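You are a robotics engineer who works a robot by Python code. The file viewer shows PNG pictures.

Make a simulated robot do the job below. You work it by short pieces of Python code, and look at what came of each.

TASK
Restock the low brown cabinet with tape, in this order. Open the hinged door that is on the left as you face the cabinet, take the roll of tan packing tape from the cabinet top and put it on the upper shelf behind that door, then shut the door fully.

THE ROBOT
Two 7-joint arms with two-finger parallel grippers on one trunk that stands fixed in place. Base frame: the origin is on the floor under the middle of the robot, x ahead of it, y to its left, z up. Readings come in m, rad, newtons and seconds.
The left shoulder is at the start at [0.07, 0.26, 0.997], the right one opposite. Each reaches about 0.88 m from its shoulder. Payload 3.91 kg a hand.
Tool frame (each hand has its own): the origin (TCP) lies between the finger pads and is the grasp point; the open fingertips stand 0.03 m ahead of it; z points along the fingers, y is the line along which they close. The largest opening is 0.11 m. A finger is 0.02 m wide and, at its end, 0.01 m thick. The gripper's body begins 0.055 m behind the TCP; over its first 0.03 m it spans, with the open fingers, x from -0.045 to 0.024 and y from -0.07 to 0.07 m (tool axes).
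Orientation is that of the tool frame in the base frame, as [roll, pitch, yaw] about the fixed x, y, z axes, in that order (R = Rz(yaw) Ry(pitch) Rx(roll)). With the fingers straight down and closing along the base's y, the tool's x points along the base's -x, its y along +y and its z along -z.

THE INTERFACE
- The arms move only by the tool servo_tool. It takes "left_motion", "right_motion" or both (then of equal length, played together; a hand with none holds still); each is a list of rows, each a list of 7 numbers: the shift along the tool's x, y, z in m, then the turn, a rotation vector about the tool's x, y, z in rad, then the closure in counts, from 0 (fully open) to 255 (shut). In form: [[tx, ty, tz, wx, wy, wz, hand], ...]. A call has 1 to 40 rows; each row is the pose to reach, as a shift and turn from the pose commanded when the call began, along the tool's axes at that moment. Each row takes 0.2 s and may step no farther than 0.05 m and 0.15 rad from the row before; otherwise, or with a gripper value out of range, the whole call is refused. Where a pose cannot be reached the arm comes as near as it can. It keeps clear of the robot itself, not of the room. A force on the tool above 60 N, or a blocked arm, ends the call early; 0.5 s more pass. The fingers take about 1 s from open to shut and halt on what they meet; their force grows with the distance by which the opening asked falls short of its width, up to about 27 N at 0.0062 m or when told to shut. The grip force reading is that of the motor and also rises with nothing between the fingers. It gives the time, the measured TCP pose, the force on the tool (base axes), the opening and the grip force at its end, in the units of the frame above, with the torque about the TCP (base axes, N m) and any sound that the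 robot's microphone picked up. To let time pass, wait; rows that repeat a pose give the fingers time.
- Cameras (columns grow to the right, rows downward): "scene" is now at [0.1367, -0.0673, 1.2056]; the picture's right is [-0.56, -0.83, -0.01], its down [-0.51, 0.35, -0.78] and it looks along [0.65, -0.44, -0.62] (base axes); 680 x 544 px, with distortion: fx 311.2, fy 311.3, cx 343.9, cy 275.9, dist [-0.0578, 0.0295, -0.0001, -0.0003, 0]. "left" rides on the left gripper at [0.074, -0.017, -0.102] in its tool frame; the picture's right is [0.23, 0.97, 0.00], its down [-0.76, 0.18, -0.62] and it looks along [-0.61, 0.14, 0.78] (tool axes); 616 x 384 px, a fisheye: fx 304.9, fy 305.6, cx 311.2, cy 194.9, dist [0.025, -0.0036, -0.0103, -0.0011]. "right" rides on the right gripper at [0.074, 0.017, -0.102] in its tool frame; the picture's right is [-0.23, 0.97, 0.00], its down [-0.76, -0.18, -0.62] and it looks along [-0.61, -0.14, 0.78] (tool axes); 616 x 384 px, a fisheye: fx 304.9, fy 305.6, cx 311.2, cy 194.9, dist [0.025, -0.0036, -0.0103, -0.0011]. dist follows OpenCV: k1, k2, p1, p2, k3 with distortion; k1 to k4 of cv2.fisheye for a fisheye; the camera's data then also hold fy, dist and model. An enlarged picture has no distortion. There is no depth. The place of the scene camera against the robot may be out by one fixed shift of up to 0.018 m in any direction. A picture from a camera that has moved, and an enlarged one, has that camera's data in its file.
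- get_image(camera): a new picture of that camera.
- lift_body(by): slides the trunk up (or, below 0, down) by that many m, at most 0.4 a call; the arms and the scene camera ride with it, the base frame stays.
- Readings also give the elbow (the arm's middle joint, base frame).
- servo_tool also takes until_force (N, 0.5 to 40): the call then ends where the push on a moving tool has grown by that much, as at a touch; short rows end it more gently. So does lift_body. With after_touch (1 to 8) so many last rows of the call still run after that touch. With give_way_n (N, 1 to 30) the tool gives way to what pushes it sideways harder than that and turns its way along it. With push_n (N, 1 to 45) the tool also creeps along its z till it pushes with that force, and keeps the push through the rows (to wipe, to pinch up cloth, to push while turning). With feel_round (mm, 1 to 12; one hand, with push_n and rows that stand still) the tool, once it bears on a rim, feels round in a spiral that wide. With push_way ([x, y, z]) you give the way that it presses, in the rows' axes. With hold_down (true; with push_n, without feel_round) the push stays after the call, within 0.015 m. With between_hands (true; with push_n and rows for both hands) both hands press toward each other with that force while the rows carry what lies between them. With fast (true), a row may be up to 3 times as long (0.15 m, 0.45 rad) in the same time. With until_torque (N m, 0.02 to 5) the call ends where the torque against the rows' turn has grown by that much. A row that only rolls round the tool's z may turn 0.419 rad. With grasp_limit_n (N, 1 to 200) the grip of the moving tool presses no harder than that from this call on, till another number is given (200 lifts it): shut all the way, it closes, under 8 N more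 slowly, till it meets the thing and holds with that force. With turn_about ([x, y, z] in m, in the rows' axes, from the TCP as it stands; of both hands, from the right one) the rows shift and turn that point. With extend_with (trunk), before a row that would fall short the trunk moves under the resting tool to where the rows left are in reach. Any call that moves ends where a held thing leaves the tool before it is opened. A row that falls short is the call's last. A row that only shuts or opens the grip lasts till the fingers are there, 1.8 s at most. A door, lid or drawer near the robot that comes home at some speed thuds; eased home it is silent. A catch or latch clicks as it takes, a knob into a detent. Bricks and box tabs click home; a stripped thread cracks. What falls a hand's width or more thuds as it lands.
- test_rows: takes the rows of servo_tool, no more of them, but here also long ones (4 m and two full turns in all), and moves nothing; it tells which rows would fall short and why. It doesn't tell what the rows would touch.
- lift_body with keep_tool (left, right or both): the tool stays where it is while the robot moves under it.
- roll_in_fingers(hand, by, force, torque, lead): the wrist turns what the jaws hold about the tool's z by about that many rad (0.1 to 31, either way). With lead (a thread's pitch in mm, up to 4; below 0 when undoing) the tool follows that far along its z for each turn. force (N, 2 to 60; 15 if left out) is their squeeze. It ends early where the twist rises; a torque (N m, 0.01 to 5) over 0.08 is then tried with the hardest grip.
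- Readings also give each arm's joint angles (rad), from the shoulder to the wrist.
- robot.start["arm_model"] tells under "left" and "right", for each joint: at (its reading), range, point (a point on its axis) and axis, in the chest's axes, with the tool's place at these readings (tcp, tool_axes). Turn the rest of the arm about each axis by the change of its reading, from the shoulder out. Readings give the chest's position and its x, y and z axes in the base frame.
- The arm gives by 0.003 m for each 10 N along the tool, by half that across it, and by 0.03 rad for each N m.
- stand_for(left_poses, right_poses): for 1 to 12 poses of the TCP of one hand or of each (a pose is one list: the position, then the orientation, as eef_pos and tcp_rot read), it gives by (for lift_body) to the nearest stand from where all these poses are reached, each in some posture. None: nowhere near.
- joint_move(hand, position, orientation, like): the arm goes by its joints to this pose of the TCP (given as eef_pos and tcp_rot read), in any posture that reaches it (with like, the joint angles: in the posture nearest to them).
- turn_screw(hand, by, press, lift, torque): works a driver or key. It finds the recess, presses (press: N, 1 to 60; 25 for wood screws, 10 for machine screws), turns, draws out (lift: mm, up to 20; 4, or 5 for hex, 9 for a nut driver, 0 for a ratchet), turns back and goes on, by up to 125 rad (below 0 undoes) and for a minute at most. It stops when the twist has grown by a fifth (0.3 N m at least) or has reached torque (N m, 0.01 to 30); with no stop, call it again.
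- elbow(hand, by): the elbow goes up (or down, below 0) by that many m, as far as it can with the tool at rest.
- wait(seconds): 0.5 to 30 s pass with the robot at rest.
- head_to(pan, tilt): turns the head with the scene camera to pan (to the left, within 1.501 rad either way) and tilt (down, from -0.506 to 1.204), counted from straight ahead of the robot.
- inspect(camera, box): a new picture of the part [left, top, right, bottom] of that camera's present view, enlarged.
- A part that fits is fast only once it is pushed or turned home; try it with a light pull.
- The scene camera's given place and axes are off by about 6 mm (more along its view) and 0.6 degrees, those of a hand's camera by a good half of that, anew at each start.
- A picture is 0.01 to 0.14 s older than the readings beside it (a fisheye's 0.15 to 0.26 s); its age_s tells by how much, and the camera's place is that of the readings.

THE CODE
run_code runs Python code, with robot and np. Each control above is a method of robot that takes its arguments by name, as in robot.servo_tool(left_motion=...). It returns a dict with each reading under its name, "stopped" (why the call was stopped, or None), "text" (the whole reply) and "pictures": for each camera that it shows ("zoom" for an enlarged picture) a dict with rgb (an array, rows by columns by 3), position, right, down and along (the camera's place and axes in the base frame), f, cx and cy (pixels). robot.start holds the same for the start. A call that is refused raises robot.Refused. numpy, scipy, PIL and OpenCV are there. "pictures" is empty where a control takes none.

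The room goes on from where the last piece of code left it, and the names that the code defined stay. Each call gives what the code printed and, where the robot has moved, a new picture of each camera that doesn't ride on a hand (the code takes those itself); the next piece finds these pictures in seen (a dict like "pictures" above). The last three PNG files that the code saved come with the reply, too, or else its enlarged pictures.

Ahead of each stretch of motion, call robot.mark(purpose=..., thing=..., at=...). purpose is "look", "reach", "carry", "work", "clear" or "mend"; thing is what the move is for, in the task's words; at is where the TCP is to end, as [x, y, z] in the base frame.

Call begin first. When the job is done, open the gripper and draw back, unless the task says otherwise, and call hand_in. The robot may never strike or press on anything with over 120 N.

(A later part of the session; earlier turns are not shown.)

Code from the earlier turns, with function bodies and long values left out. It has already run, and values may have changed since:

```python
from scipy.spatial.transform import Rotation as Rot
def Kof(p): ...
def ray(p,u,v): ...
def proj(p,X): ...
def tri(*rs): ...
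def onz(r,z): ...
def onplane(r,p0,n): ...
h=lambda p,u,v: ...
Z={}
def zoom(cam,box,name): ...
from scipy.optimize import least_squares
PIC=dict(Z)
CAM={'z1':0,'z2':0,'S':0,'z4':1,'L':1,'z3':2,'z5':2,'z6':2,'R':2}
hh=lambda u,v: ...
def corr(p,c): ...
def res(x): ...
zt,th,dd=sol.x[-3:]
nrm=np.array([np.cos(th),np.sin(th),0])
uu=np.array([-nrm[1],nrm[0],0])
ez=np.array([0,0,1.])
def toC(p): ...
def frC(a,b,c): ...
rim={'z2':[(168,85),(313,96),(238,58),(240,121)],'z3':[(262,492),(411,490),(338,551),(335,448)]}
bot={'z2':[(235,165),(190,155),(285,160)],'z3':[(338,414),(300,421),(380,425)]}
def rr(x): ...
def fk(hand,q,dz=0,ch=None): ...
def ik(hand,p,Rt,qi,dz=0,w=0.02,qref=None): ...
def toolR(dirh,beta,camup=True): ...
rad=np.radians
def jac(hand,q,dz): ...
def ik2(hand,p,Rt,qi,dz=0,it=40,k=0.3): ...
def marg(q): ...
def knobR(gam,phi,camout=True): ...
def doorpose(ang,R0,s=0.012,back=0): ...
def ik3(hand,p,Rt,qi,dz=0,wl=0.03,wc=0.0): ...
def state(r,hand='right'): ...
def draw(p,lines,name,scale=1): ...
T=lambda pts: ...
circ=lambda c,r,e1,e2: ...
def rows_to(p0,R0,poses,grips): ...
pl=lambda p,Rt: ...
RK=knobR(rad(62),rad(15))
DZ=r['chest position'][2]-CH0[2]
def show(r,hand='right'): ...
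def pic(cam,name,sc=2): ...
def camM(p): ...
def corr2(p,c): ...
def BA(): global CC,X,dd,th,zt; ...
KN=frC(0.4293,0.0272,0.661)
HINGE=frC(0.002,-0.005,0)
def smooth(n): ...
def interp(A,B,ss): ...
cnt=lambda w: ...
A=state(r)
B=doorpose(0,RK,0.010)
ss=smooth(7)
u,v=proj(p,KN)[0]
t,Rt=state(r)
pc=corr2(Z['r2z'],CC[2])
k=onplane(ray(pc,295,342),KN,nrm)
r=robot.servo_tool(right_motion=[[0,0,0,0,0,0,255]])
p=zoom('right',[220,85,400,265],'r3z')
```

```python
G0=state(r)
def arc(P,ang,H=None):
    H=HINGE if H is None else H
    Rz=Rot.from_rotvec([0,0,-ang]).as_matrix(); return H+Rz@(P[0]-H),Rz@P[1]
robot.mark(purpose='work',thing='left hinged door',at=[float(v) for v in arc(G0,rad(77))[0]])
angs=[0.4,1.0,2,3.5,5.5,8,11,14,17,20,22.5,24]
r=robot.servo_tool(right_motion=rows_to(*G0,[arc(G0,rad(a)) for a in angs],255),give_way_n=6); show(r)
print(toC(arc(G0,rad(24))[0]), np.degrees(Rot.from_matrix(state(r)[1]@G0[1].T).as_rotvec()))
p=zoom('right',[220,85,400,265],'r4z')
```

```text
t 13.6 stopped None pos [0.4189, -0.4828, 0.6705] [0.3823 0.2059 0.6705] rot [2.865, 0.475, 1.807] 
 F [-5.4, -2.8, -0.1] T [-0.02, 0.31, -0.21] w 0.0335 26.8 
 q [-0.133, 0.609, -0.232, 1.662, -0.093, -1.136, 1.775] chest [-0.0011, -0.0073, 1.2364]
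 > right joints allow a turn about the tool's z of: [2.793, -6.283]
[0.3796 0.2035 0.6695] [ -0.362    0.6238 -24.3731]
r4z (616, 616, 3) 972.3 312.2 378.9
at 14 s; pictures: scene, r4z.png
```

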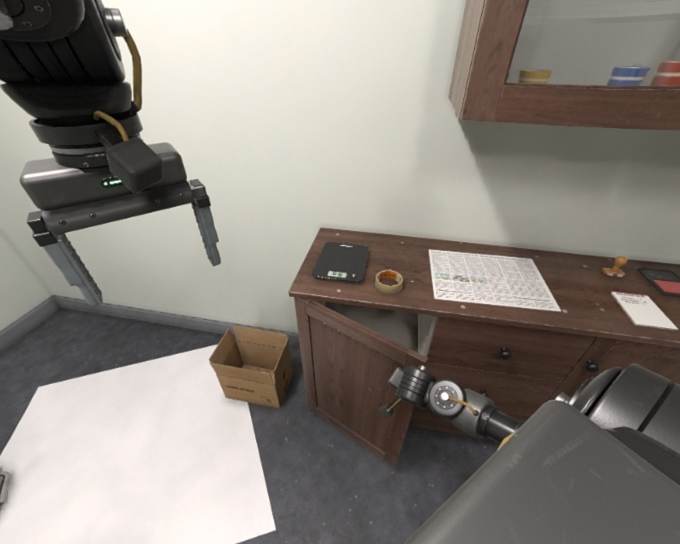

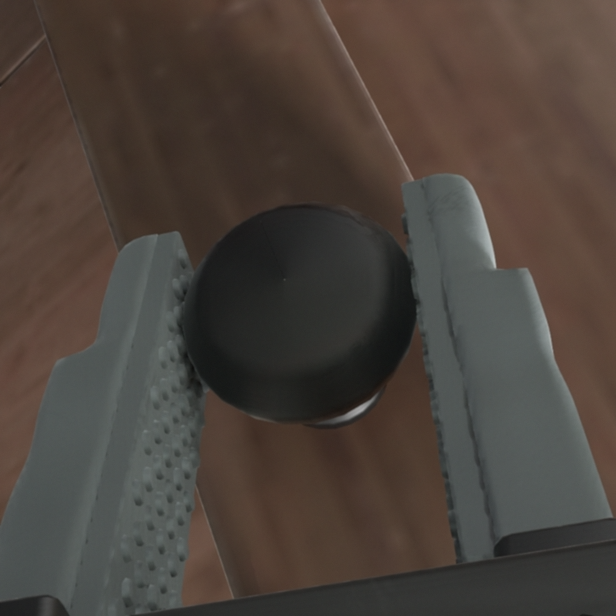

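```python
HINGE=frC(0.002,0.003,0); TR=[G0[0],state(r)[0]]
def dang(p):
    a=toC(p)-toC(HINGE); b=toC(G0[0])-toC(HINGE); return np.degrees(np.arctan2(a[1],a[0])-np.arctan2(b[1],b[0]))
G1=state(r); a1=dang(G1[0]); print(a1)
rows=rows_to(*G1,[arc(G1,rad((78-a1)*s)) for s in smooth(19)],255)
tt=robot.test_rows(right_motion=rows)['text']; print(tt)
if 'every row' in tt:
    r=robot.servo_tool(right_motion=rows,give_way_n=6); show(r)
    G2=state(r); TR.append(G2[0]); print(dang(G2[0]),[np.linalg.norm((p-HINGE)[:2]) for p in TR],np.degrees(Rot.from_matrix(G2[1]@G0[1].T).as_rotvec()))
    p=zoom('right',[220,85,400,265],'r5z')
    p=zoom('scene',[280,250,480,450],'s5z')
```

```text
24.237631931366117
every row is in reach
t 17.9 stopped None pos [0.483, -0.0986, 0.6706] [0.0636 0.4299 0.6706] rot [2.873, 0.486, 0.868] 
 F [3.8, -2.0, 0.3] T [0.08, 0.27, 0.09] w 0.0335 27.1 
 q [0.555, -0.169, -1.025, 0.796, 0.606, -1.784, 2.464] chest [0.0016, -0.0085, 1.2372]
 > right joints allow a turn about the tool's z of: [0.349, -6.283]
77.9406030677711 [np.float64(0.4307439508901126), np.float64(0.431018035481988), np.float64(0.4313422873300843)] [ -0.7152   1.2276 -78.3861]
r5z (616, 616, 3) 972.3 312.2 378.9
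s5z (545, 680, 3) 830.8 240.7 69.7
at 18 s; pictures: scene, r5z.png, s5z.png
```

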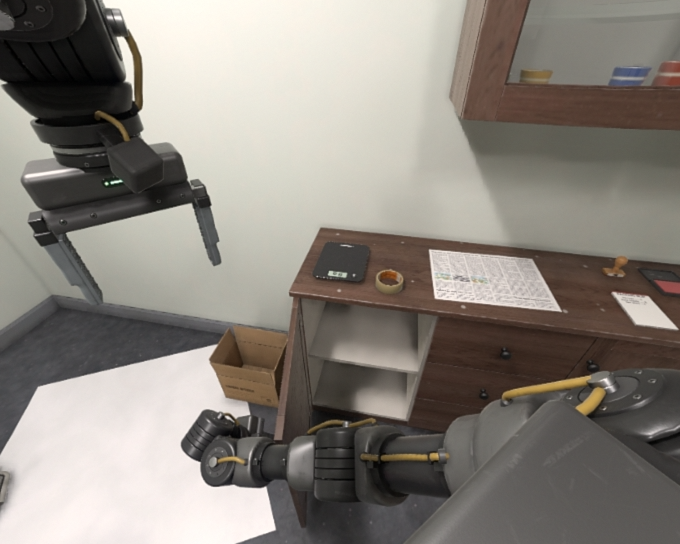

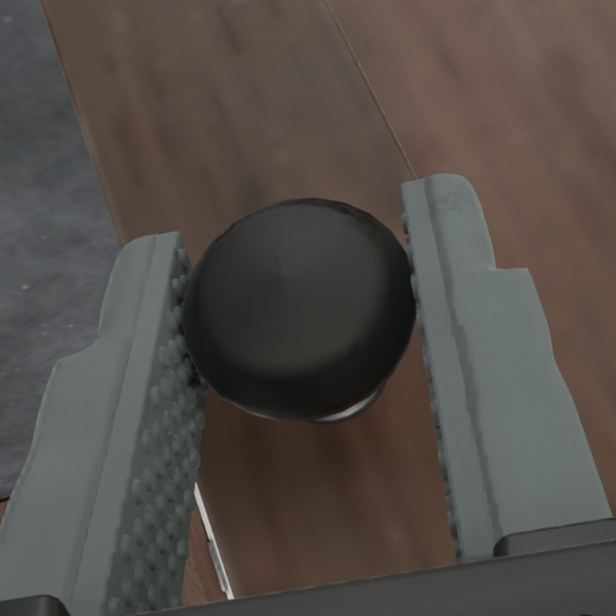

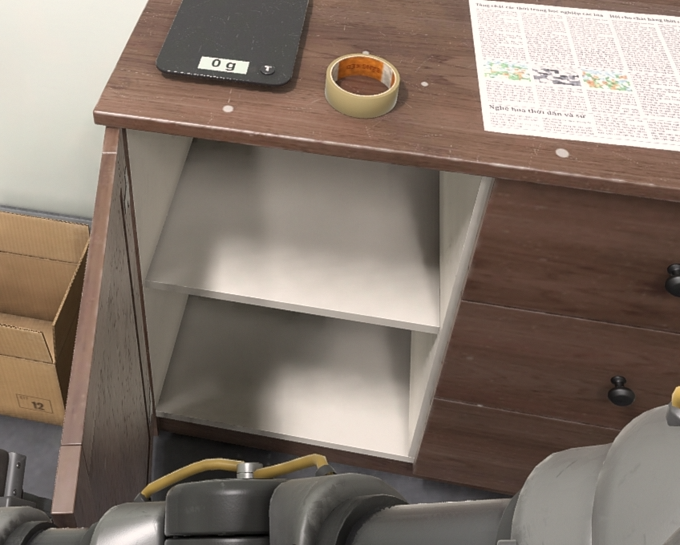

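```python
QOPEN=np.array(r['right_joint angles'])
pc=corr2(Z['s5z'],CC[0])
for nm,uv in dict(botL=(157,413),botR=(409,458),divTop=(482,178),divTopR=(494,179),leftTop=(126,130)).items(): print(nm,toC(onplane(ray(pc,*uv),frC(0,-0.019,0),nrm)))
for b in(-0.02,-0.03,-0.04,-0.05,-0.06,-0.08): print(b,[toC(onplane(ray(pc,*uv),frC(0,b,0),nrm)) for uv in[(145,282),(439,328),(438,334)]])
print('top underside',toC(onplane(ray(pc,300,155),frC(0,0.017,0),nrm)))
p=zoom('scene',[360,255,420,310],'s5t')
p=pic('left','l5'); p=pic('right','r5')
```

```text
botL [ 0.018 -0.019  0.079]
botR [ 0.4527 -0.019   0.079 ]
divTop [ 0.4508 -0.019   0.7446]
divTopR [ 0.4644 -0.019   0.7455]
leftTop [ 0.0168 -0.019   0.7467]
-0.02 [array([ 0.0206, -0.02  ,  0.4436]), array([ 0.4468, -0.02  ,  0.4437]), array([ 0.4475, -0.02  ,  0.4296])]
-0.03 [array([ 0.0169, -0.03  ,  0.4298]), array([ 0.4489, -0.03  ,  0.4299]), array([ 0.4497, -0.03  ,  0.4156])]
-0.04 [array([ 0.0132, -0.04  ,  0.416 ]), array([ 0.451 , -0.04  ,  0.4161]), array([ 0.4518, -0.04  ,  0.4016])]
-0.05 [array([ 0.0095, -0.05  ,  0.4022]), array([ 0.4532, -0.05  ,  0.4023]), array([ 0.4539, -0.05  ,  0.3876])]
-0.06 [array([ 0.0058, -0.06  ,  0.3884]), array([ 0.4553, -0.06  ,  0.3885]), array([ 0.4561, -0.06  ,  0.3736])]
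-0.08 [array([-0.0016, -0.08  ,  0.3608]), array([ 0.4596, -0.08  ,  0.361 ]), array([ 0.4604, -0.08  ,  0.3457])]
top underside [0.2381 0.017  0.778 ]
s5t (545, 680, 3) 3071.9 -117.1 206.9
at 18 s; pictures: s5t.png, l5.png, r5.png
```

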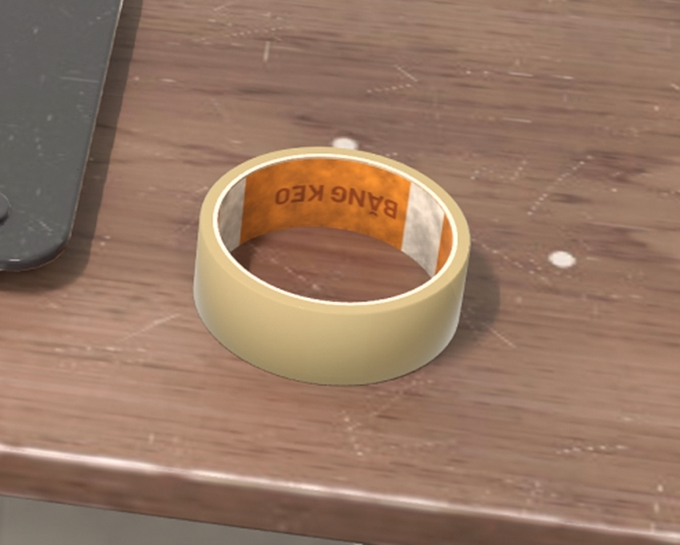

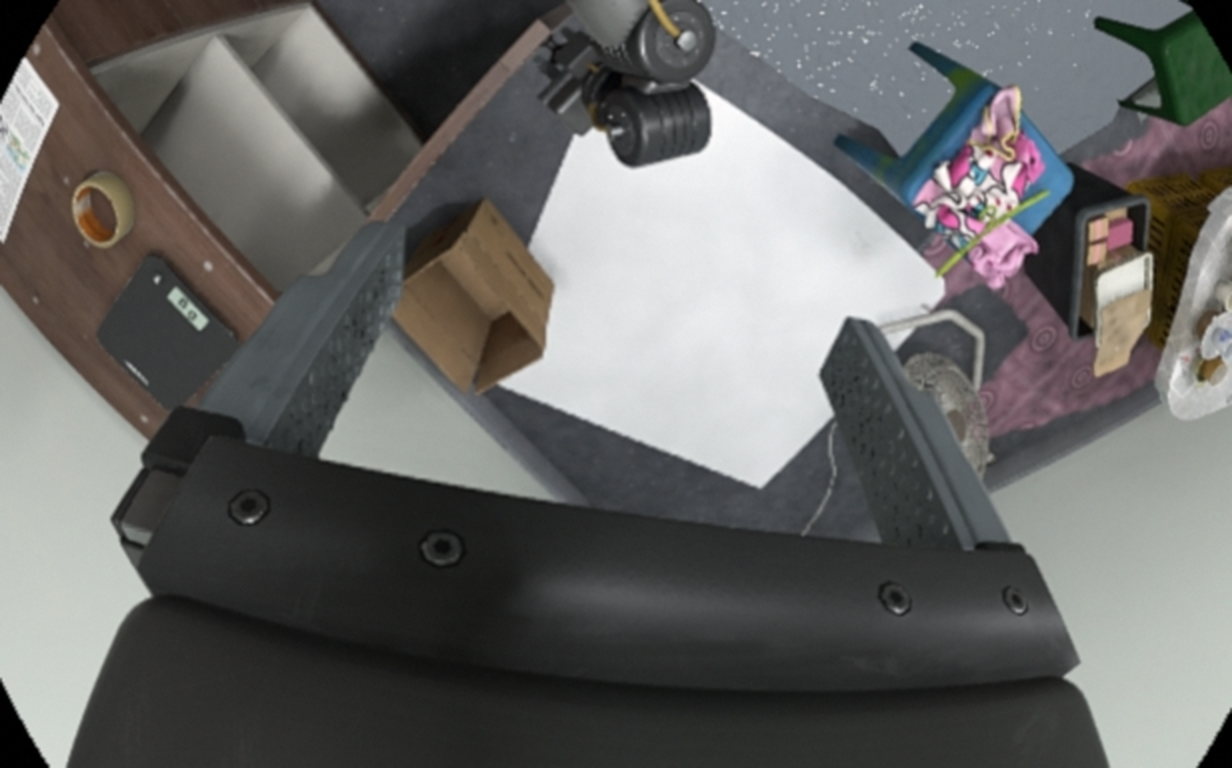

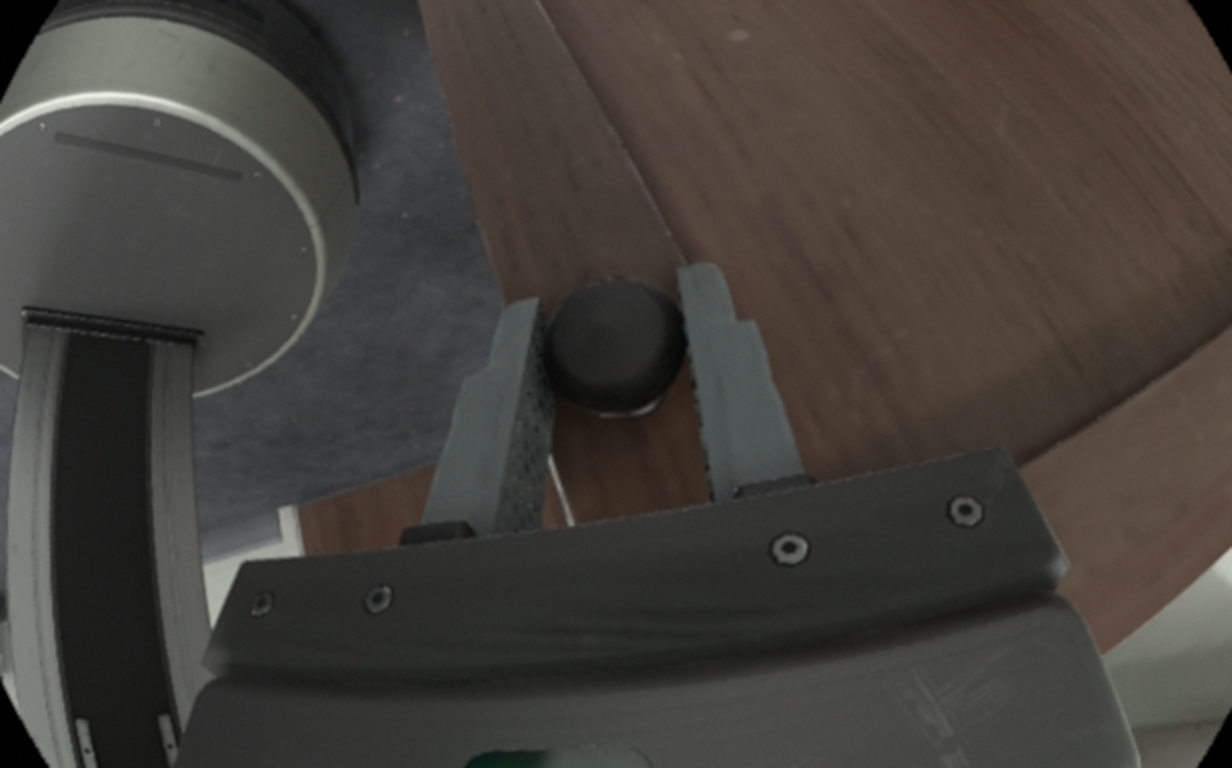

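```python
from scipy.interpolate import CubicSpline, PchipInterpolator
PIC.update(s5t=Z['s5t']);CAM.update(s5t=0)
rim['s5t']=[(199,218),(470,243),(325,147),(335,313)]; bot['s5t']=[(335,385),(250,363),(420,365)]
PC={k:corr2(PIC[k],CC[CAM[k]]) for k in PIC}
s=least_squares(rr,[0.68,-0.62,0.84,0.047]); print('tape',s.x,np.abs(s.fun).max(),toC(s.x[:3])); TAPE=s.x.copy()
def path(wps,grips,vmax=0.04,wmax=0.12):
    P=np.array([w[0] for w in wps]); R0=wps[0][1]
    W=np.array([Rot.from_matrix(R0.T@w[1]).as_rotvec() for w in wps])
    d=np.r_[0,np.cumsum(np.maximum(np.linalg.norm(np.diff(P,axis=0),axis=1)/vmax,np.linalg.norm(np.diff(W,axis=0),axis=1)/wmax))]
    cs=CubicSpline(d,np.c_[P,W],bc_type='natural'); g=PchipInterpolator(d,grips)
    n=int(np.ceil(d[-1]+1.6)); v=np.ones(n); v[0]=v[-1]=0.45
    if n>3: v[1]=v[-2]=0.8
    ts=np.cumsum(v)/v.sum()*d[-1]
    return [(cs(t)[:3],R0@Rot.from_rotvec(cs(t)[3:]).as_matrix()) for t in ts],[float(np.clip(g(t),0,255)) for t in ts]
hd=rad(-40); RT=toolR([np.cos(hd),np.sin(hd),0],rad(48),False)
TG=(np.array([TAPE[0],TAPE[1],zt+0.025])-RT[:,2]*0.011,RT)
AO=dang(G2[0]); RzO=Rot.from_rotvec([0,0,-rad(AO)]).as_matrix(); nO=RzO@nrm; uO=RzO@uu
def toD(p): p=np.array(p)-HINGE; return np.array([p@uO,p@nO+0.003,p[2]])
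def frD(a,b,c): return HINGE+a*uO+(b-0.003)*nO+c*ez
hv=lambda a:[np.cos(rad(a)),np.sin(rad(a)),0]
print(toD(G2[0]),G2[1])
W1=(G2[0]-G2[1][:,2]*0.045,G2[1]@Rot.from_rotvec([0,0.06,0]).as_matrix())
W2=(frD(0.44,0.068,0.80),toolR(hv(-120),rad(82),False))
W3=(frD(0.42,0.0,0.875),toolR(hv(-100),rad(88),False))
W4=(frC(0.28,0.17,0.915),toolR(hv(-62),rad(68),False))
W5=(TG[0]-RT[:,2]*0.085,RT)
ps,gs=path([G2,W1,W2,W3,W4,W5],[cnt(.06),cnt(.06),cnt(.06),cnt(.07),0,0])
rows=rows_to(*G2,ps,gs); print(len(rows),robot.test_rows(right_motion=rows+rows_to(*G2,[TG],0))['text'])
q=QOPEN.copy()
for p_,R_ in ps+[TG]:
    q,e=ik3('right',p_,R_,q,DZ,wc=0.03); pts=fk('right',q,DZ)[2]
    print(toD(p_+R_[:,2]*.03).round(3),toC(p_).round(3),q.round(2),round(e,3),pts[3].round(2))
```

```text
tape [ 0.6792 -0.6214  0.8312  0.0432] 0.0023453684210136827 [ 0.2982 -0.0768  0.8312]
[0.4304 0.0319 0.6706] [[ 0.5715  0.8158 -0.0886]
 [ 0.6747 -0.5286 -0.5152]
 [-0.4671  0.2346 -0.8525]]
22 right hand would fall short: row 5, 6, 7, 8, 9, 10, 11, 12, 13, 14, 15, 16, 17, 18, 19, 20, 21, 22 (row 5: joint 6 at its end (1 is at the shoulder); short by 0.009 m and 0.035 rad; another posture of the arm reaches the last pose; with extend_with the robot looks for a place from which the rows are in reach)
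[0.428 0.027 0.66 ] [0.056 0.436 0.686] [ 0.56 -0.15 -1.08  0.88  0.71 -1.84  2.39] 0.0 [ 0.28 -0.18  0.93]
[0.434 0.042 0.685] [0.043 0.444 0.712] [ 0.58 -0.12 -1.12  0.98  0.75 -1.92  2.38] 0.0 [ 0.29 -0.18  0.93]
[0.438 0.057 0.713] [0.031 0.45  0.741] [ 0.59 -0.09 -1.08  1.13  0.75 -1.99  2.36] 0.0 [ 0.29 -0.2   0.93]
[0.441 0.066 0.738] [0.026 0.451 0.767] [ 0.5  -0.09 -0.79  1.33  0.34 -2.    2.56] 0.001 [ 0.27 -0.2   0.92]
[0.44  0.066 0.763] [0.028 0.448 0.793] [ 0.43 -0.14 -0.53  1.44  0.02 -2.    2.62] 0.01 [ 0.25 -0.19  0.91]
[0.438 0.056 0.788] [0.039 0.442 0.818] [ 0.39 -0.14 -0.43  1.55  0.   -2.    2.48] 0.025 [ 0.24 -0.19  0.9 ]
[0.433 0.037 0.813] [0.058 0.433 0.843] [ 0.34 -0.12 -0.38  1.66  0.   -2.    2.32] 0.042 [ 0.22 -0.2   0.89]
[0.425 0.012 0.836] [0.081 0.42  0.866] [ 0.3  -0.08 -0.35  1.78  0.   -2.    2.15] 0.058 [ 0.21 -0.22  0.89]
[ 0.412 -0.017  0.855] [0.107 0.403 0.885] [ 0.26 -0.04 -0.3   1.88  0.   -2.    1.99] 0.071 [ 0.2  -0.23  0.88]
[ 0.396 -0.048  0.869] [0.134 0.381 0.899] [ 0.24  0.   -0.25  1.96  0.   -2.    1.82] 0.08 [ 0.19 -0.25  0.88]
[ 0.376 -0.081  0.879] [0.162 0.355 0.908] [ 0.22  0.05 -0.19  2.01  0.   -2.    1.66] 0.086 [ 0.18 -0.27  0.87]
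[ 0.352 -0.114  0.885] [0.188 0.326 0.915] [ 0.22  0.1  -0.12  2.03  0.   -2.    1.51] 0.086 [ 0.18 -0.29  0.88]
[ 0.325 -0.146  0.889] [0.214 0.294 0.918] [ 0.22  0.16 -0.07  2.02  0.   -2.    1.36] 0.081 [ 0.18 -0.32  0.88]
[ 0.295 -0.177  0.89 ] [0.237 0.26  0.919] [ 0.25  0.21 -0.02  2.    0.   -2.    1.23] 0.071 [ 0.19 -0.34  0.89]
[ 0.263 -0.205  0.89 ] [0.257 0.224 0.918] [ 0.28  0.27  0.01  1.96  0.   -2.    1.11] 0.053 [ 0.2  -0.36  0.9 ]
[ 0.228 -0.23   0.888] [0.274 0.187 0.916] [ 0.32  0.32  0.03  1.92 -0.   -2.    1.01] 0.031 [ 0.21 -0.38  0.91]
[ 0.192 -0.25   0.886] [0.286 0.15  0.913] [ 0.36  0.37  0.05  1.87 -0.   -2.    0.91] 0.002 [ 0.22 -0.4   0.92]
[ 0.154 -0.265  0.884] [0.294 0.112 0.91 ] [ 0.37  0.4   0.08  1.8  -0.02 -1.87  0.82] 0.0 [ 0.23 -0.41  0.92]
[ 0.116 -0.278  0.882] [0.299 0.074 0.907] [ 0.38  0.42  0.11  1.71 -0.05 -1.71  0.75] 0.0 [ 0.23 -0.42  0.93]
[ 0.077 -0.287  0.879] [0.302 0.035 0.903] [ 0.41  0.44  0.14  1.61 -0.1  -1.54  0.68] 0.0 [ 0.23 -0.42  0.94]
[ 0.045 -0.294  0.877] [0.303 0.005 0.9  ] [ 0.43  0.45  0.16  1.51 -0.14 -1.4   0.64] 0.0 [ 0.24 -0.43  0.94]
[ 0.028 -0.298  0.876] [ 0.303 -0.013  0.899] [ 0.45  0.47  0.17  1.45 -0.17 -1.31  0.62] 0.0 [ 0.24 -0.43  0.95]
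[-0.029 -0.305  0.813] [ 0.299 -0.069  0.835] [ 0.58  0.49  0.06  1.02 -0.09 -1.    0.59] 0.0 [ 0.28 -0.44  0.98]
at 18 s; pictures: scene
```

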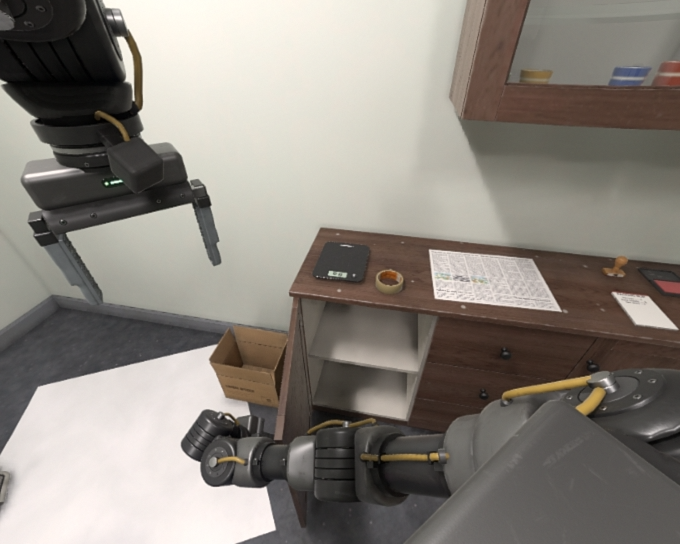

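```python
def RZ(tilt,head,xh):
    x=np.array(hv(xh)); R0=np.stack([x,np.cross(-ez,x),-ez],1)
    ax=np.cross(-ez,hv(head)); return Rot.from_rotvec(ax*rad(tilt)).as_matrix()@R0
def handpts(w):
    P=[[x,y*s,z] for x in(-.01,.01) for y in(w/2,w/2+.013) for s in(-1,1) for z in np.linspace(-.05,.03,6)]
    P+=[[x,y,z] for x in(-.045,.028) for y in np.linspace(-.07,.07,5) for z in(-.055,-.085,-.11)]
    P+=[[x,y,z] for x in(.06,.11) for y in(0,.04) for z in(-.092,-.14)]
    P+=[[.052*np.cos(a),.052*np.sin(a),z] for a in np.linspace(0,6.28,12) for z in(-.14,-.19,-.24)]
    return np.array(P)
def boxd(P,lo,hi): return np.linalg.norm(np.maximum(0,np.maximum(np.array(lo)-P,P-np.array(hi))),axis=1).min()
def clear(p_,R_,g):
    P=handpts(0.11*(1-g/255))@R_.T+p_
    D=np.array([toD(x) for x in P]); Cc=np.array([toC(x) for x in P])
    return np.round([boxd(D,[0,-.02,.07],[.46,0,.777]),boxd(Cc,[-.01,-.4,.76],[1.4,.017,.802]),boxd(Cc,[.45,-.4,0],[1.4,0,.8]),boxd(Cc,[0,-.4,.41],[.46,-.03,.428])],3)
W1=(G2[0]-G2[1][:,2]*0.045,Rot.from_rotvec([0,-0.07,0]).as_matrix()@G2[1])
W2=(frD(0.42,0.07,0.80),RZ(23,-45,58))
W3=(frD(0.37,0.0,0.865),RZ(36,-15,80))
W4=(frC(0.26,0.16,0.905),RZ(43,-25,118))
ps,gs=path([G2,W1,W2,W3,W4,W5],[cnt(.06),cnt(.06),cnt(.06),cnt(.07),0,0])
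rows=rows_to(*G2,ps,gs); print(len(rows),robot.test_rows(right_motion=rows+rows_to(*G2,[TG],0))['text'])
q=QOPEN.copy()
for (p_,R_),g in zip(ps+[TG],gs+[0]):
    q,e=ik3('right',p_,R_,q,DZ,wc=0.03); pts=fk('right',q,DZ)[2]
    print(toD(p_+R_[:,2]*.03).round(3),q.round(2),round(e,3),clear(p_,R_,g),pts[4][2].round(2))
```

```text
22 every row is in reach
[0.428 0.026 0.66 ] [ 0.57 -0.15 -1.1   0.86  0.71 -1.84  2.41] 0.0 [0.017 0.367 0.542 0.48 ] 0.84
[0.432 0.041 0.686] [ 0.6  -0.13 -1.19  0.95  0.78 -1.93  2.42] 0.0 [0.032 0.378 0.556 0.5  ] 0.86
[0.431 0.056 0.715] [ 0.63 -0.08 -1.25  1.13  0.79 -1.99  2.47] 0.0 [0.046 0.379 0.568 0.519] 0.89
[0.424 0.065 0.741] [ 0.64 -0.   -1.26  1.31  0.79 -1.99  2.49] 0.0 [0.055 0.373 0.566 0.533] 0.91
[0.413 0.068 0.764] [ 0.64  0.07 -1.24  1.49  0.78 -1.96  2.49] 0.0 [0.058 0.363 0.558 0.541] 0.93
[0.401 0.064 0.785] [ 0.64  0.15 -1.24  1.63  0.77 -1.91  2.47] 0.0 [0.052 0.35  0.547 0.547] 0.95
[0.388 0.054 0.804] [ 0.65  0.23 -1.25  1.76  0.74 -1.87  2.44] 0.0 [0.039 0.337 0.535 0.552] 0.96
[0.375 0.038 0.821] [ 0.65  0.32 -1.27  1.87  0.72 -1.83  2.4 ] 0.0 [0.028 0.323 0.521 0.555] 0.97
[0.36  0.016 0.835] [ 0.65  0.41 -1.28  1.96  0.69 -1.79  2.34] 0.0 [0.032 0.309 0.505 0.558] 0.97
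[ 0.344 -0.01   0.847] [ 0.64  0.5  -1.26  2.05  0.66 -1.75  2.27] 0.0 [0.04  0.294 0.48  0.552] 0.98
[ 0.326 -0.039  0.858] [ 0.61  0.59 -1.21  2.11  0.65 -1.71  2.14] 0.0 [0.058 0.277 0.446 0.54 ] 0.99
[ 0.306 -0.071  0.866] [ 0.54  0.66 -1.12  2.15  0.67 -1.66  1.96] 0.0 [0.089 0.258 0.406 0.526] 0.99
[ 0.284 -0.104  0.872] [ 0.43  0.69 -0.96  2.17  0.72 -1.63  1.7 ] 0.0 [0.123 0.238 0.363 0.511] 0.99
[ 0.26  -0.137  0.877] [ 0.3   0.65 -0.73  2.16  0.77 -1.59  1.37] 0.0 [0.146 0.216 0.317 0.497] 0.99
[ 0.233 -0.169  0.881] [ 0.2   0.55 -0.46  2.13  0.77 -1.57  1.02] 0.0 [0.162 0.192 0.271 0.483] 0.99
[ 0.205 -0.198  0.883] [ 0.16  0.41 -0.2   2.08  0.7  -1.54  0.71] 0.0 [0.176 0.159 0.228 0.469] 0.99
[ 0.174 -0.224  0.883] [ 0.19  0.31 -0.01  2.    0.61 -1.51  0.49] 0.0 [0.188 0.126 0.189 0.457] 1.0
[ 0.142 -0.245  0.883] [ 0.25  0.27  0.12  1.9   0.51 -1.48  0.34] 0.0 [0.199 0.097 0.155 0.448] 1.0
[ 0.108 -0.263  0.881] [ 0.31  0.27  0.19  1.78  0.42 -1.44  0.25] 0.0 [0.208 0.074 0.13  0.442] 1.0
[ 0.073 -0.279  0.879] [ 0.38  0.3   0.22  1.65  0.34 -1.39  0.19] 0.0 [0.217 0.063 0.113 0.44 ] 1.0
[ 0.044 -0.291  0.877] [ 0.44  0.33  0.22  1.52  0.29 -1.34  0.16] 0.0 [0.224 0.066 0.107 0.44 ] 1.0
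[ 0.028 -0.298  0.876] [ 0.48  0.35  0.22  1.45  0.26 -1.31  0.14] 0.0 [0.229 0.068 0.106 0.442] 1.01
[-0.029 -0.305  0.813] [ 0.61  0.36  0.25  1.01  0.15 -0.99  0.17] 0.0 [0.22  0.004 0.085 0.378] 0.97
at 18 s; pictures: scene
```

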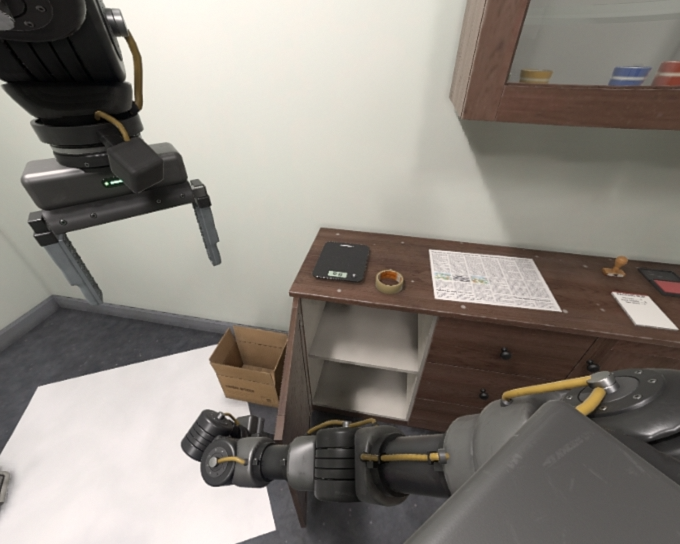

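```python
fl=lambda p:[float(v) for v in p]
robot.mark(purpose='clear',thing='left hinged door',at=fl(G2[0]))
r=robot.servo_tool(right_motion=[[0,0,0,0,0,0,cnt(.06)]]); show(r)
GREL=state(r)
Z['rel']=robot.get_image(camera='right')['pictures']['right']
robot.mark(purpose='reach',thing='roll of tan packing tape',at=fl(TG[0]))
ps,gs=path([GREL,W1,W2,W3,W4,W5],[cnt(.06),cnt(.06),cnt(.06),cnt(.07),0,0])
r=robot.servo_tool(right_motion=rows_to(*GREL,ps,gs)); show(r)
p=pic('right','r6')
tl=[(circ(TAPE[:3],TAPE[3],uu,nrm),(255,0,0)),(circ(np.r_[TAPE[:2],zt],TAPE[3],uu,nrm),(0,255,0))]
u,v=proj(p,TAPE[:3])[0]
p=zoom('right',[int(u-130),0,int(u+130),230],'r6z'); draw(corr2(p,CC[2]),tl,'r6z')
```

```text
t 20.2 stopped None pos [0.4837, -0.0985, 0.6684] [0.0631 0.4295 0.6684] rot [2.862, 0.482, 0.865] 
 F [-0.1, 0.9, 0.1] T [-0.02, 0.01, 0.02] w 0.0593 0.1 
 q [0.553, -0.169, -1.03, 0.791, 0.609, -1.775, 2.471] chest [-0.0003, -0.0079, 1.2379]
 > right joints allow a turn about the tool's z of: [0.349, -6.283]
t 25.7 stopped None pos [0.6267, -0.5781, 0.9004] [ 0.3043 -0.009   0.9004] rot [3.139, 0.734, 2.436] 
 F [-0.4, 0.5, 0.1] T [0.01, 0.02, -0.01] w 0.109 0.2 
 q [0.511, 0.291, 0.206, 1.463, 0.569, -1.306, -0.173] chest [-0.0002, -0.0084, 1.238]
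 > right joints allow a turn about the tool's z of: [5.411, -5.236]
r6z (616, 616, 3) 584.8 302.9 503.0
at 26 s; pictures: scene, r6.png, r6z.png
```

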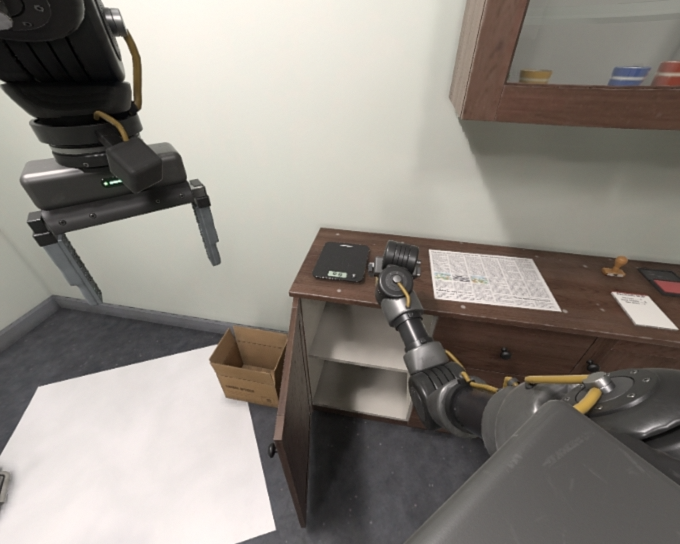

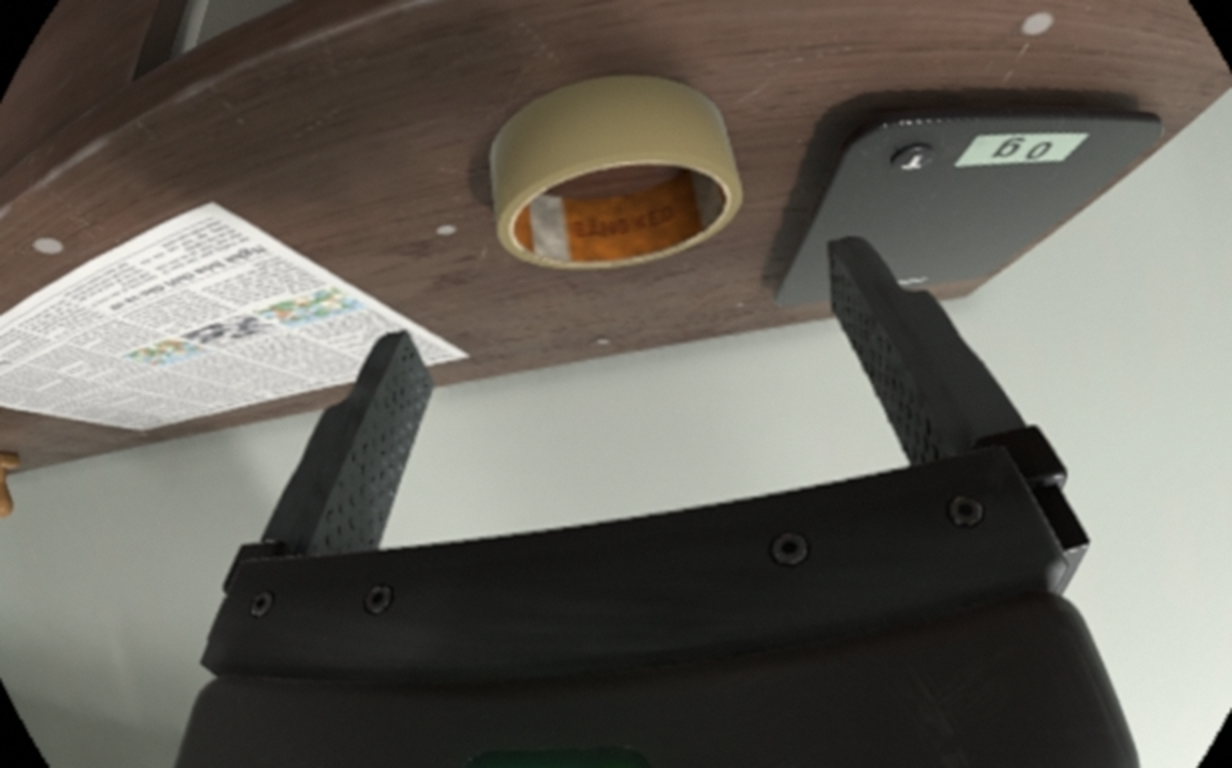

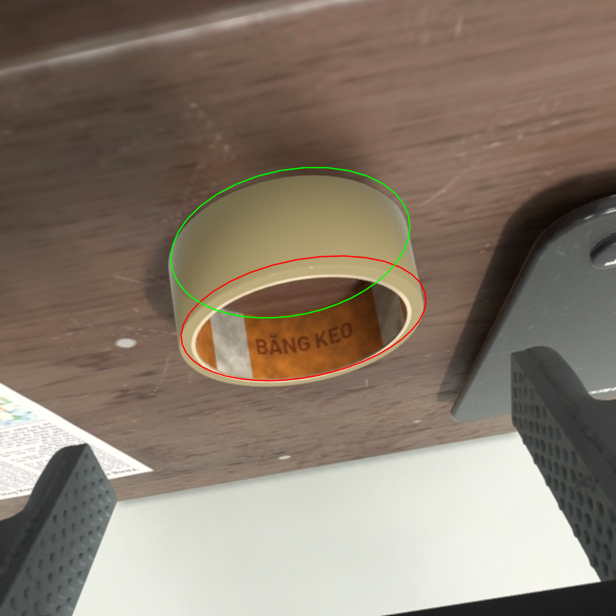

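```python
A=state(r); TG=(TG[0]+[0,0,0.0005],RT)
r=robot.servo_tool(right_motion=rows_to(*A,interp(A,TG,smooth(5)),0)); show(r)
if r['stopped'] is None and np.linalg.norm(r['right_force'])<3:
    r=robot.servo_tool(right_motion=[[0,0,0,0,0,0,255]],grasp_limit_n=20); show(r)
p=pic('right','r7')
```

```text
t 27.2 stopped None pos [0.678, -0.6184, 0.838] [ 0.297  -0.0738  0.838 ] rot [3.139, 0.733, 2.443] 
 F [0.4, 0.3, 0.2] T [-0.01, -0.01, 0.0] w 0.109 0.1 
 q [0.67, 0.264, 0.384, 1.004, 0.34, -0.96, -0.138] chest [-0.0002, -0.0084, 1.238]
 > right joints allow a turn about the tool's z of: [5.411, -5.76]
t 29.1 stopped None pos [0.6782, -0.6188, 0.8378] [ 0.2971 -0.0743  0.8378] rot [-3.141, 0.732, 2.447] 
 F [-0.4, 0.1, 0.7] T [-0.01, -0.02, -0.01] w 0.0859 16.0 
 q [0.67, 0.265, 0.384, 1.0, 0.339, -0.96, -0.138] chest [-0.0002, -0.0083, 1.238]
 > right joints allow a turn about the tool's z of: [5.411, -5.76]
at 29 s; pictures: scene, r7.png
```

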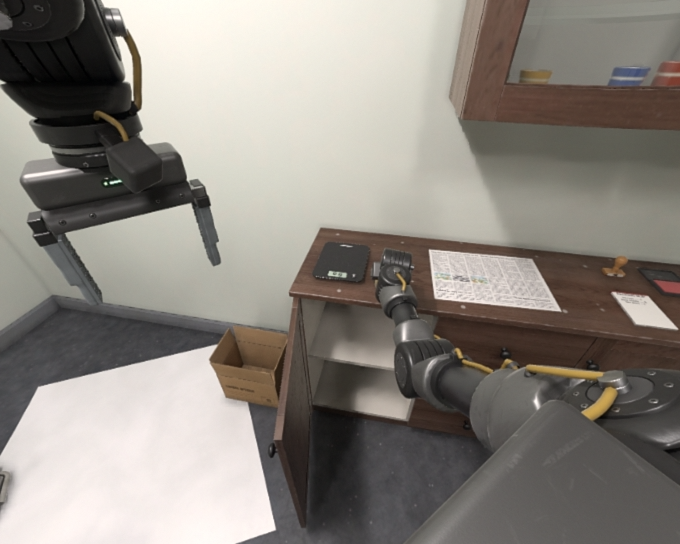

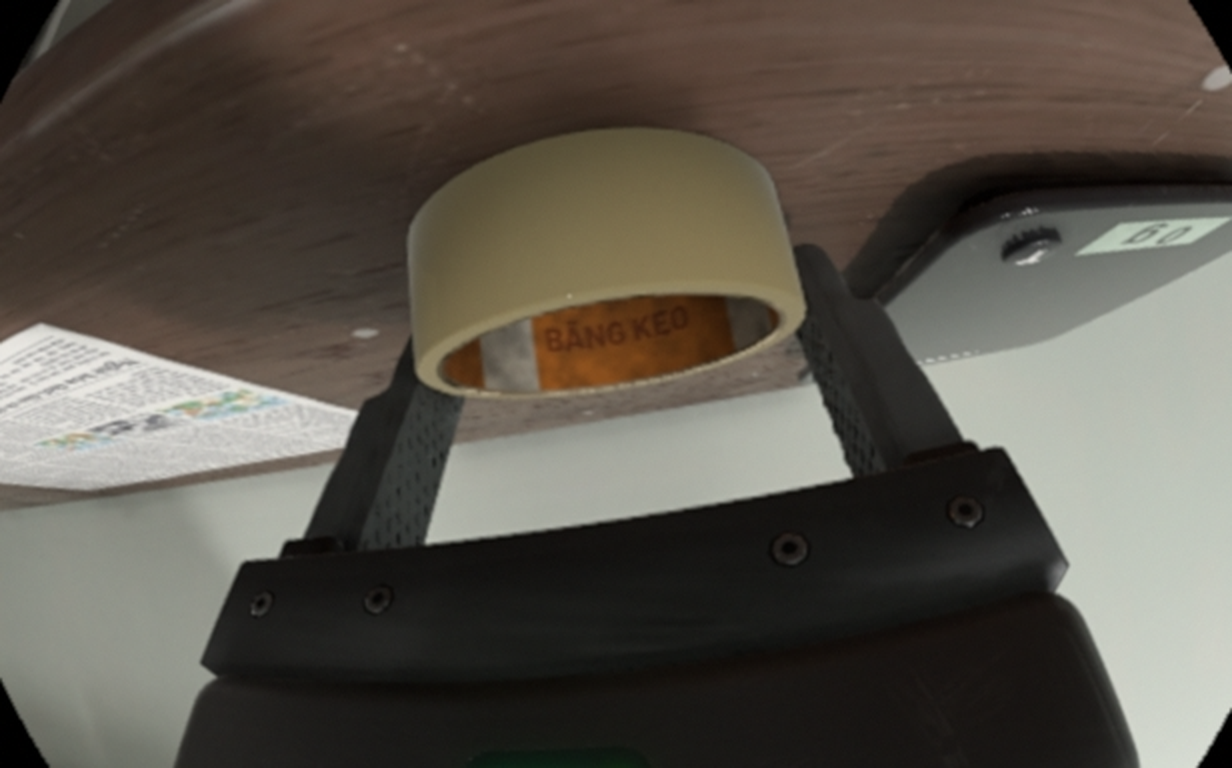

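```python
GT=state(r); HT=GT[0][2]-zt; ZS=0.426
PLACE=(frC(0.295,-0.125,ZS+HT),GT[1])
robot.mark(purpose='carry',thing='roll of tan packing tape',at=fl(PLACE[0]))
ps,gs=path([GT,(frC(0.298,-0.055,0.865),GT[1]),(frC(0.30,0.02,0.895),GT[1]),(frC(0.305,0.115,0.90),GT[1])],[255]*4,vmax=0.035)
rows=rows_to(*GT,ps,gs)
tt=robot.test_rows(right_motion=rows+rows_to(*GT,[(PLACE[0]+[0,0,0.43],GT[1]),(PLACE[0]+[0,0,0.385],GT[1])],255))['text']; print(tt)
if 'every row' in tt:
    r=robot.servo_tool(right_motion=rows); show(r); print(toC(r['right_elbow']),toD(r['left_eef_pos']))
    p=pic('right','r8')
```

```text
every row is in reach
t 31.9 stopped None pos [0.5353, -0.489, 0.8981] [0.305  0.1186 0.8981] rot [-3.136, 0.734, 2.45] 
 F [0.5, -0.5, -0.9] T [-0.01, 0.0, -0.01] w 0.0859 16.3 
 q [0.276, 0.628, -0.396, 1.916, 0.995, -1.597, 0.126] chest [-0.0002, -0.0084, 1.2377]
 > right joints allow a turn about the tool's z of: [3.142, -4.538]
[0.5419 0.3798 0.9405] [0.4831 0.0636 1.2643]
at 32 s; pictures: scene, r8.png
```

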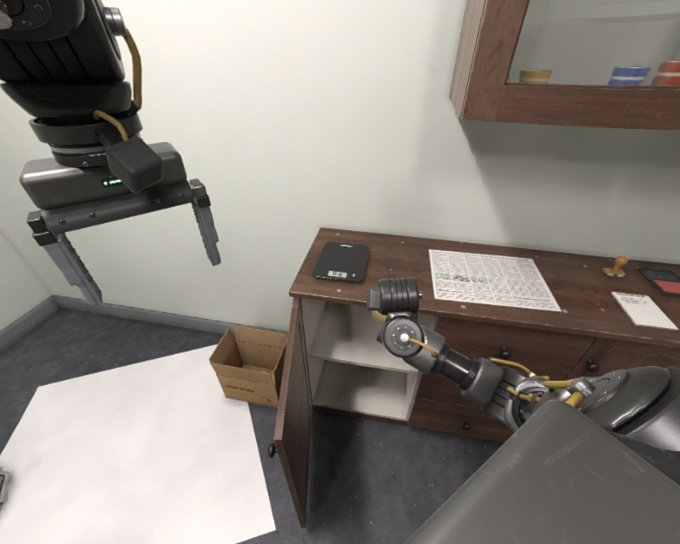

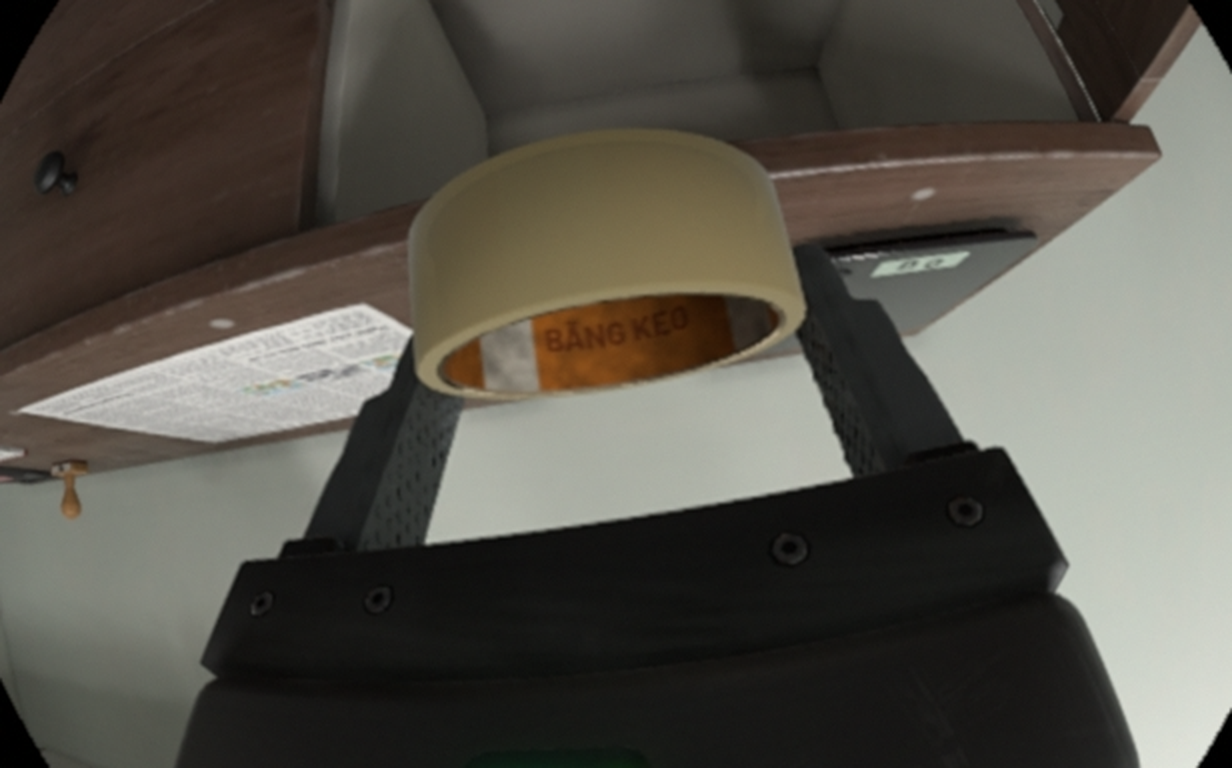

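```python
r=robot.lift_body(by=-0.385); show(r); print(toD(r['left_eef_pos']))
sh=[([frC(.016,-.033,ZS),frC(.449,-.033,ZS)],(255,0,0)),(circ(frC(.295,-.13,ZS),.043,uu,nrm),(0,255,0))]
p=pic('right','r9'); draw(corr2(p,CC[2]),[(np.linspace(*sh[0][0],20),(255,0,0)),sh[1]],'r9',2)
p=pic('scene','s9'); draw(corr2(p,CC[0]),[(np.linspace(*sh[0][0],20),(255,0,0)),sh[1]],'s9',2)
```

```text
t 37.1 stopped None pos [0.5359, -0.4892, 0.5133] [0.3047 0.1181 0.5133] rot [-3.136, 0.735, 2.45] 
 F [1.2, -0.3, -1.4] T [-0.02, 0.0, -0.01] w 0.0859 15.6 
 q [0.271, 0.618, -0.375, 1.915, 0.993, -1.592, 0.108] chest [0.0003, -0.0055, 0.8508]
[0.4852 0.0646 0.8793]
at 37 s; pictures: scene, r9.png, s9.png
```

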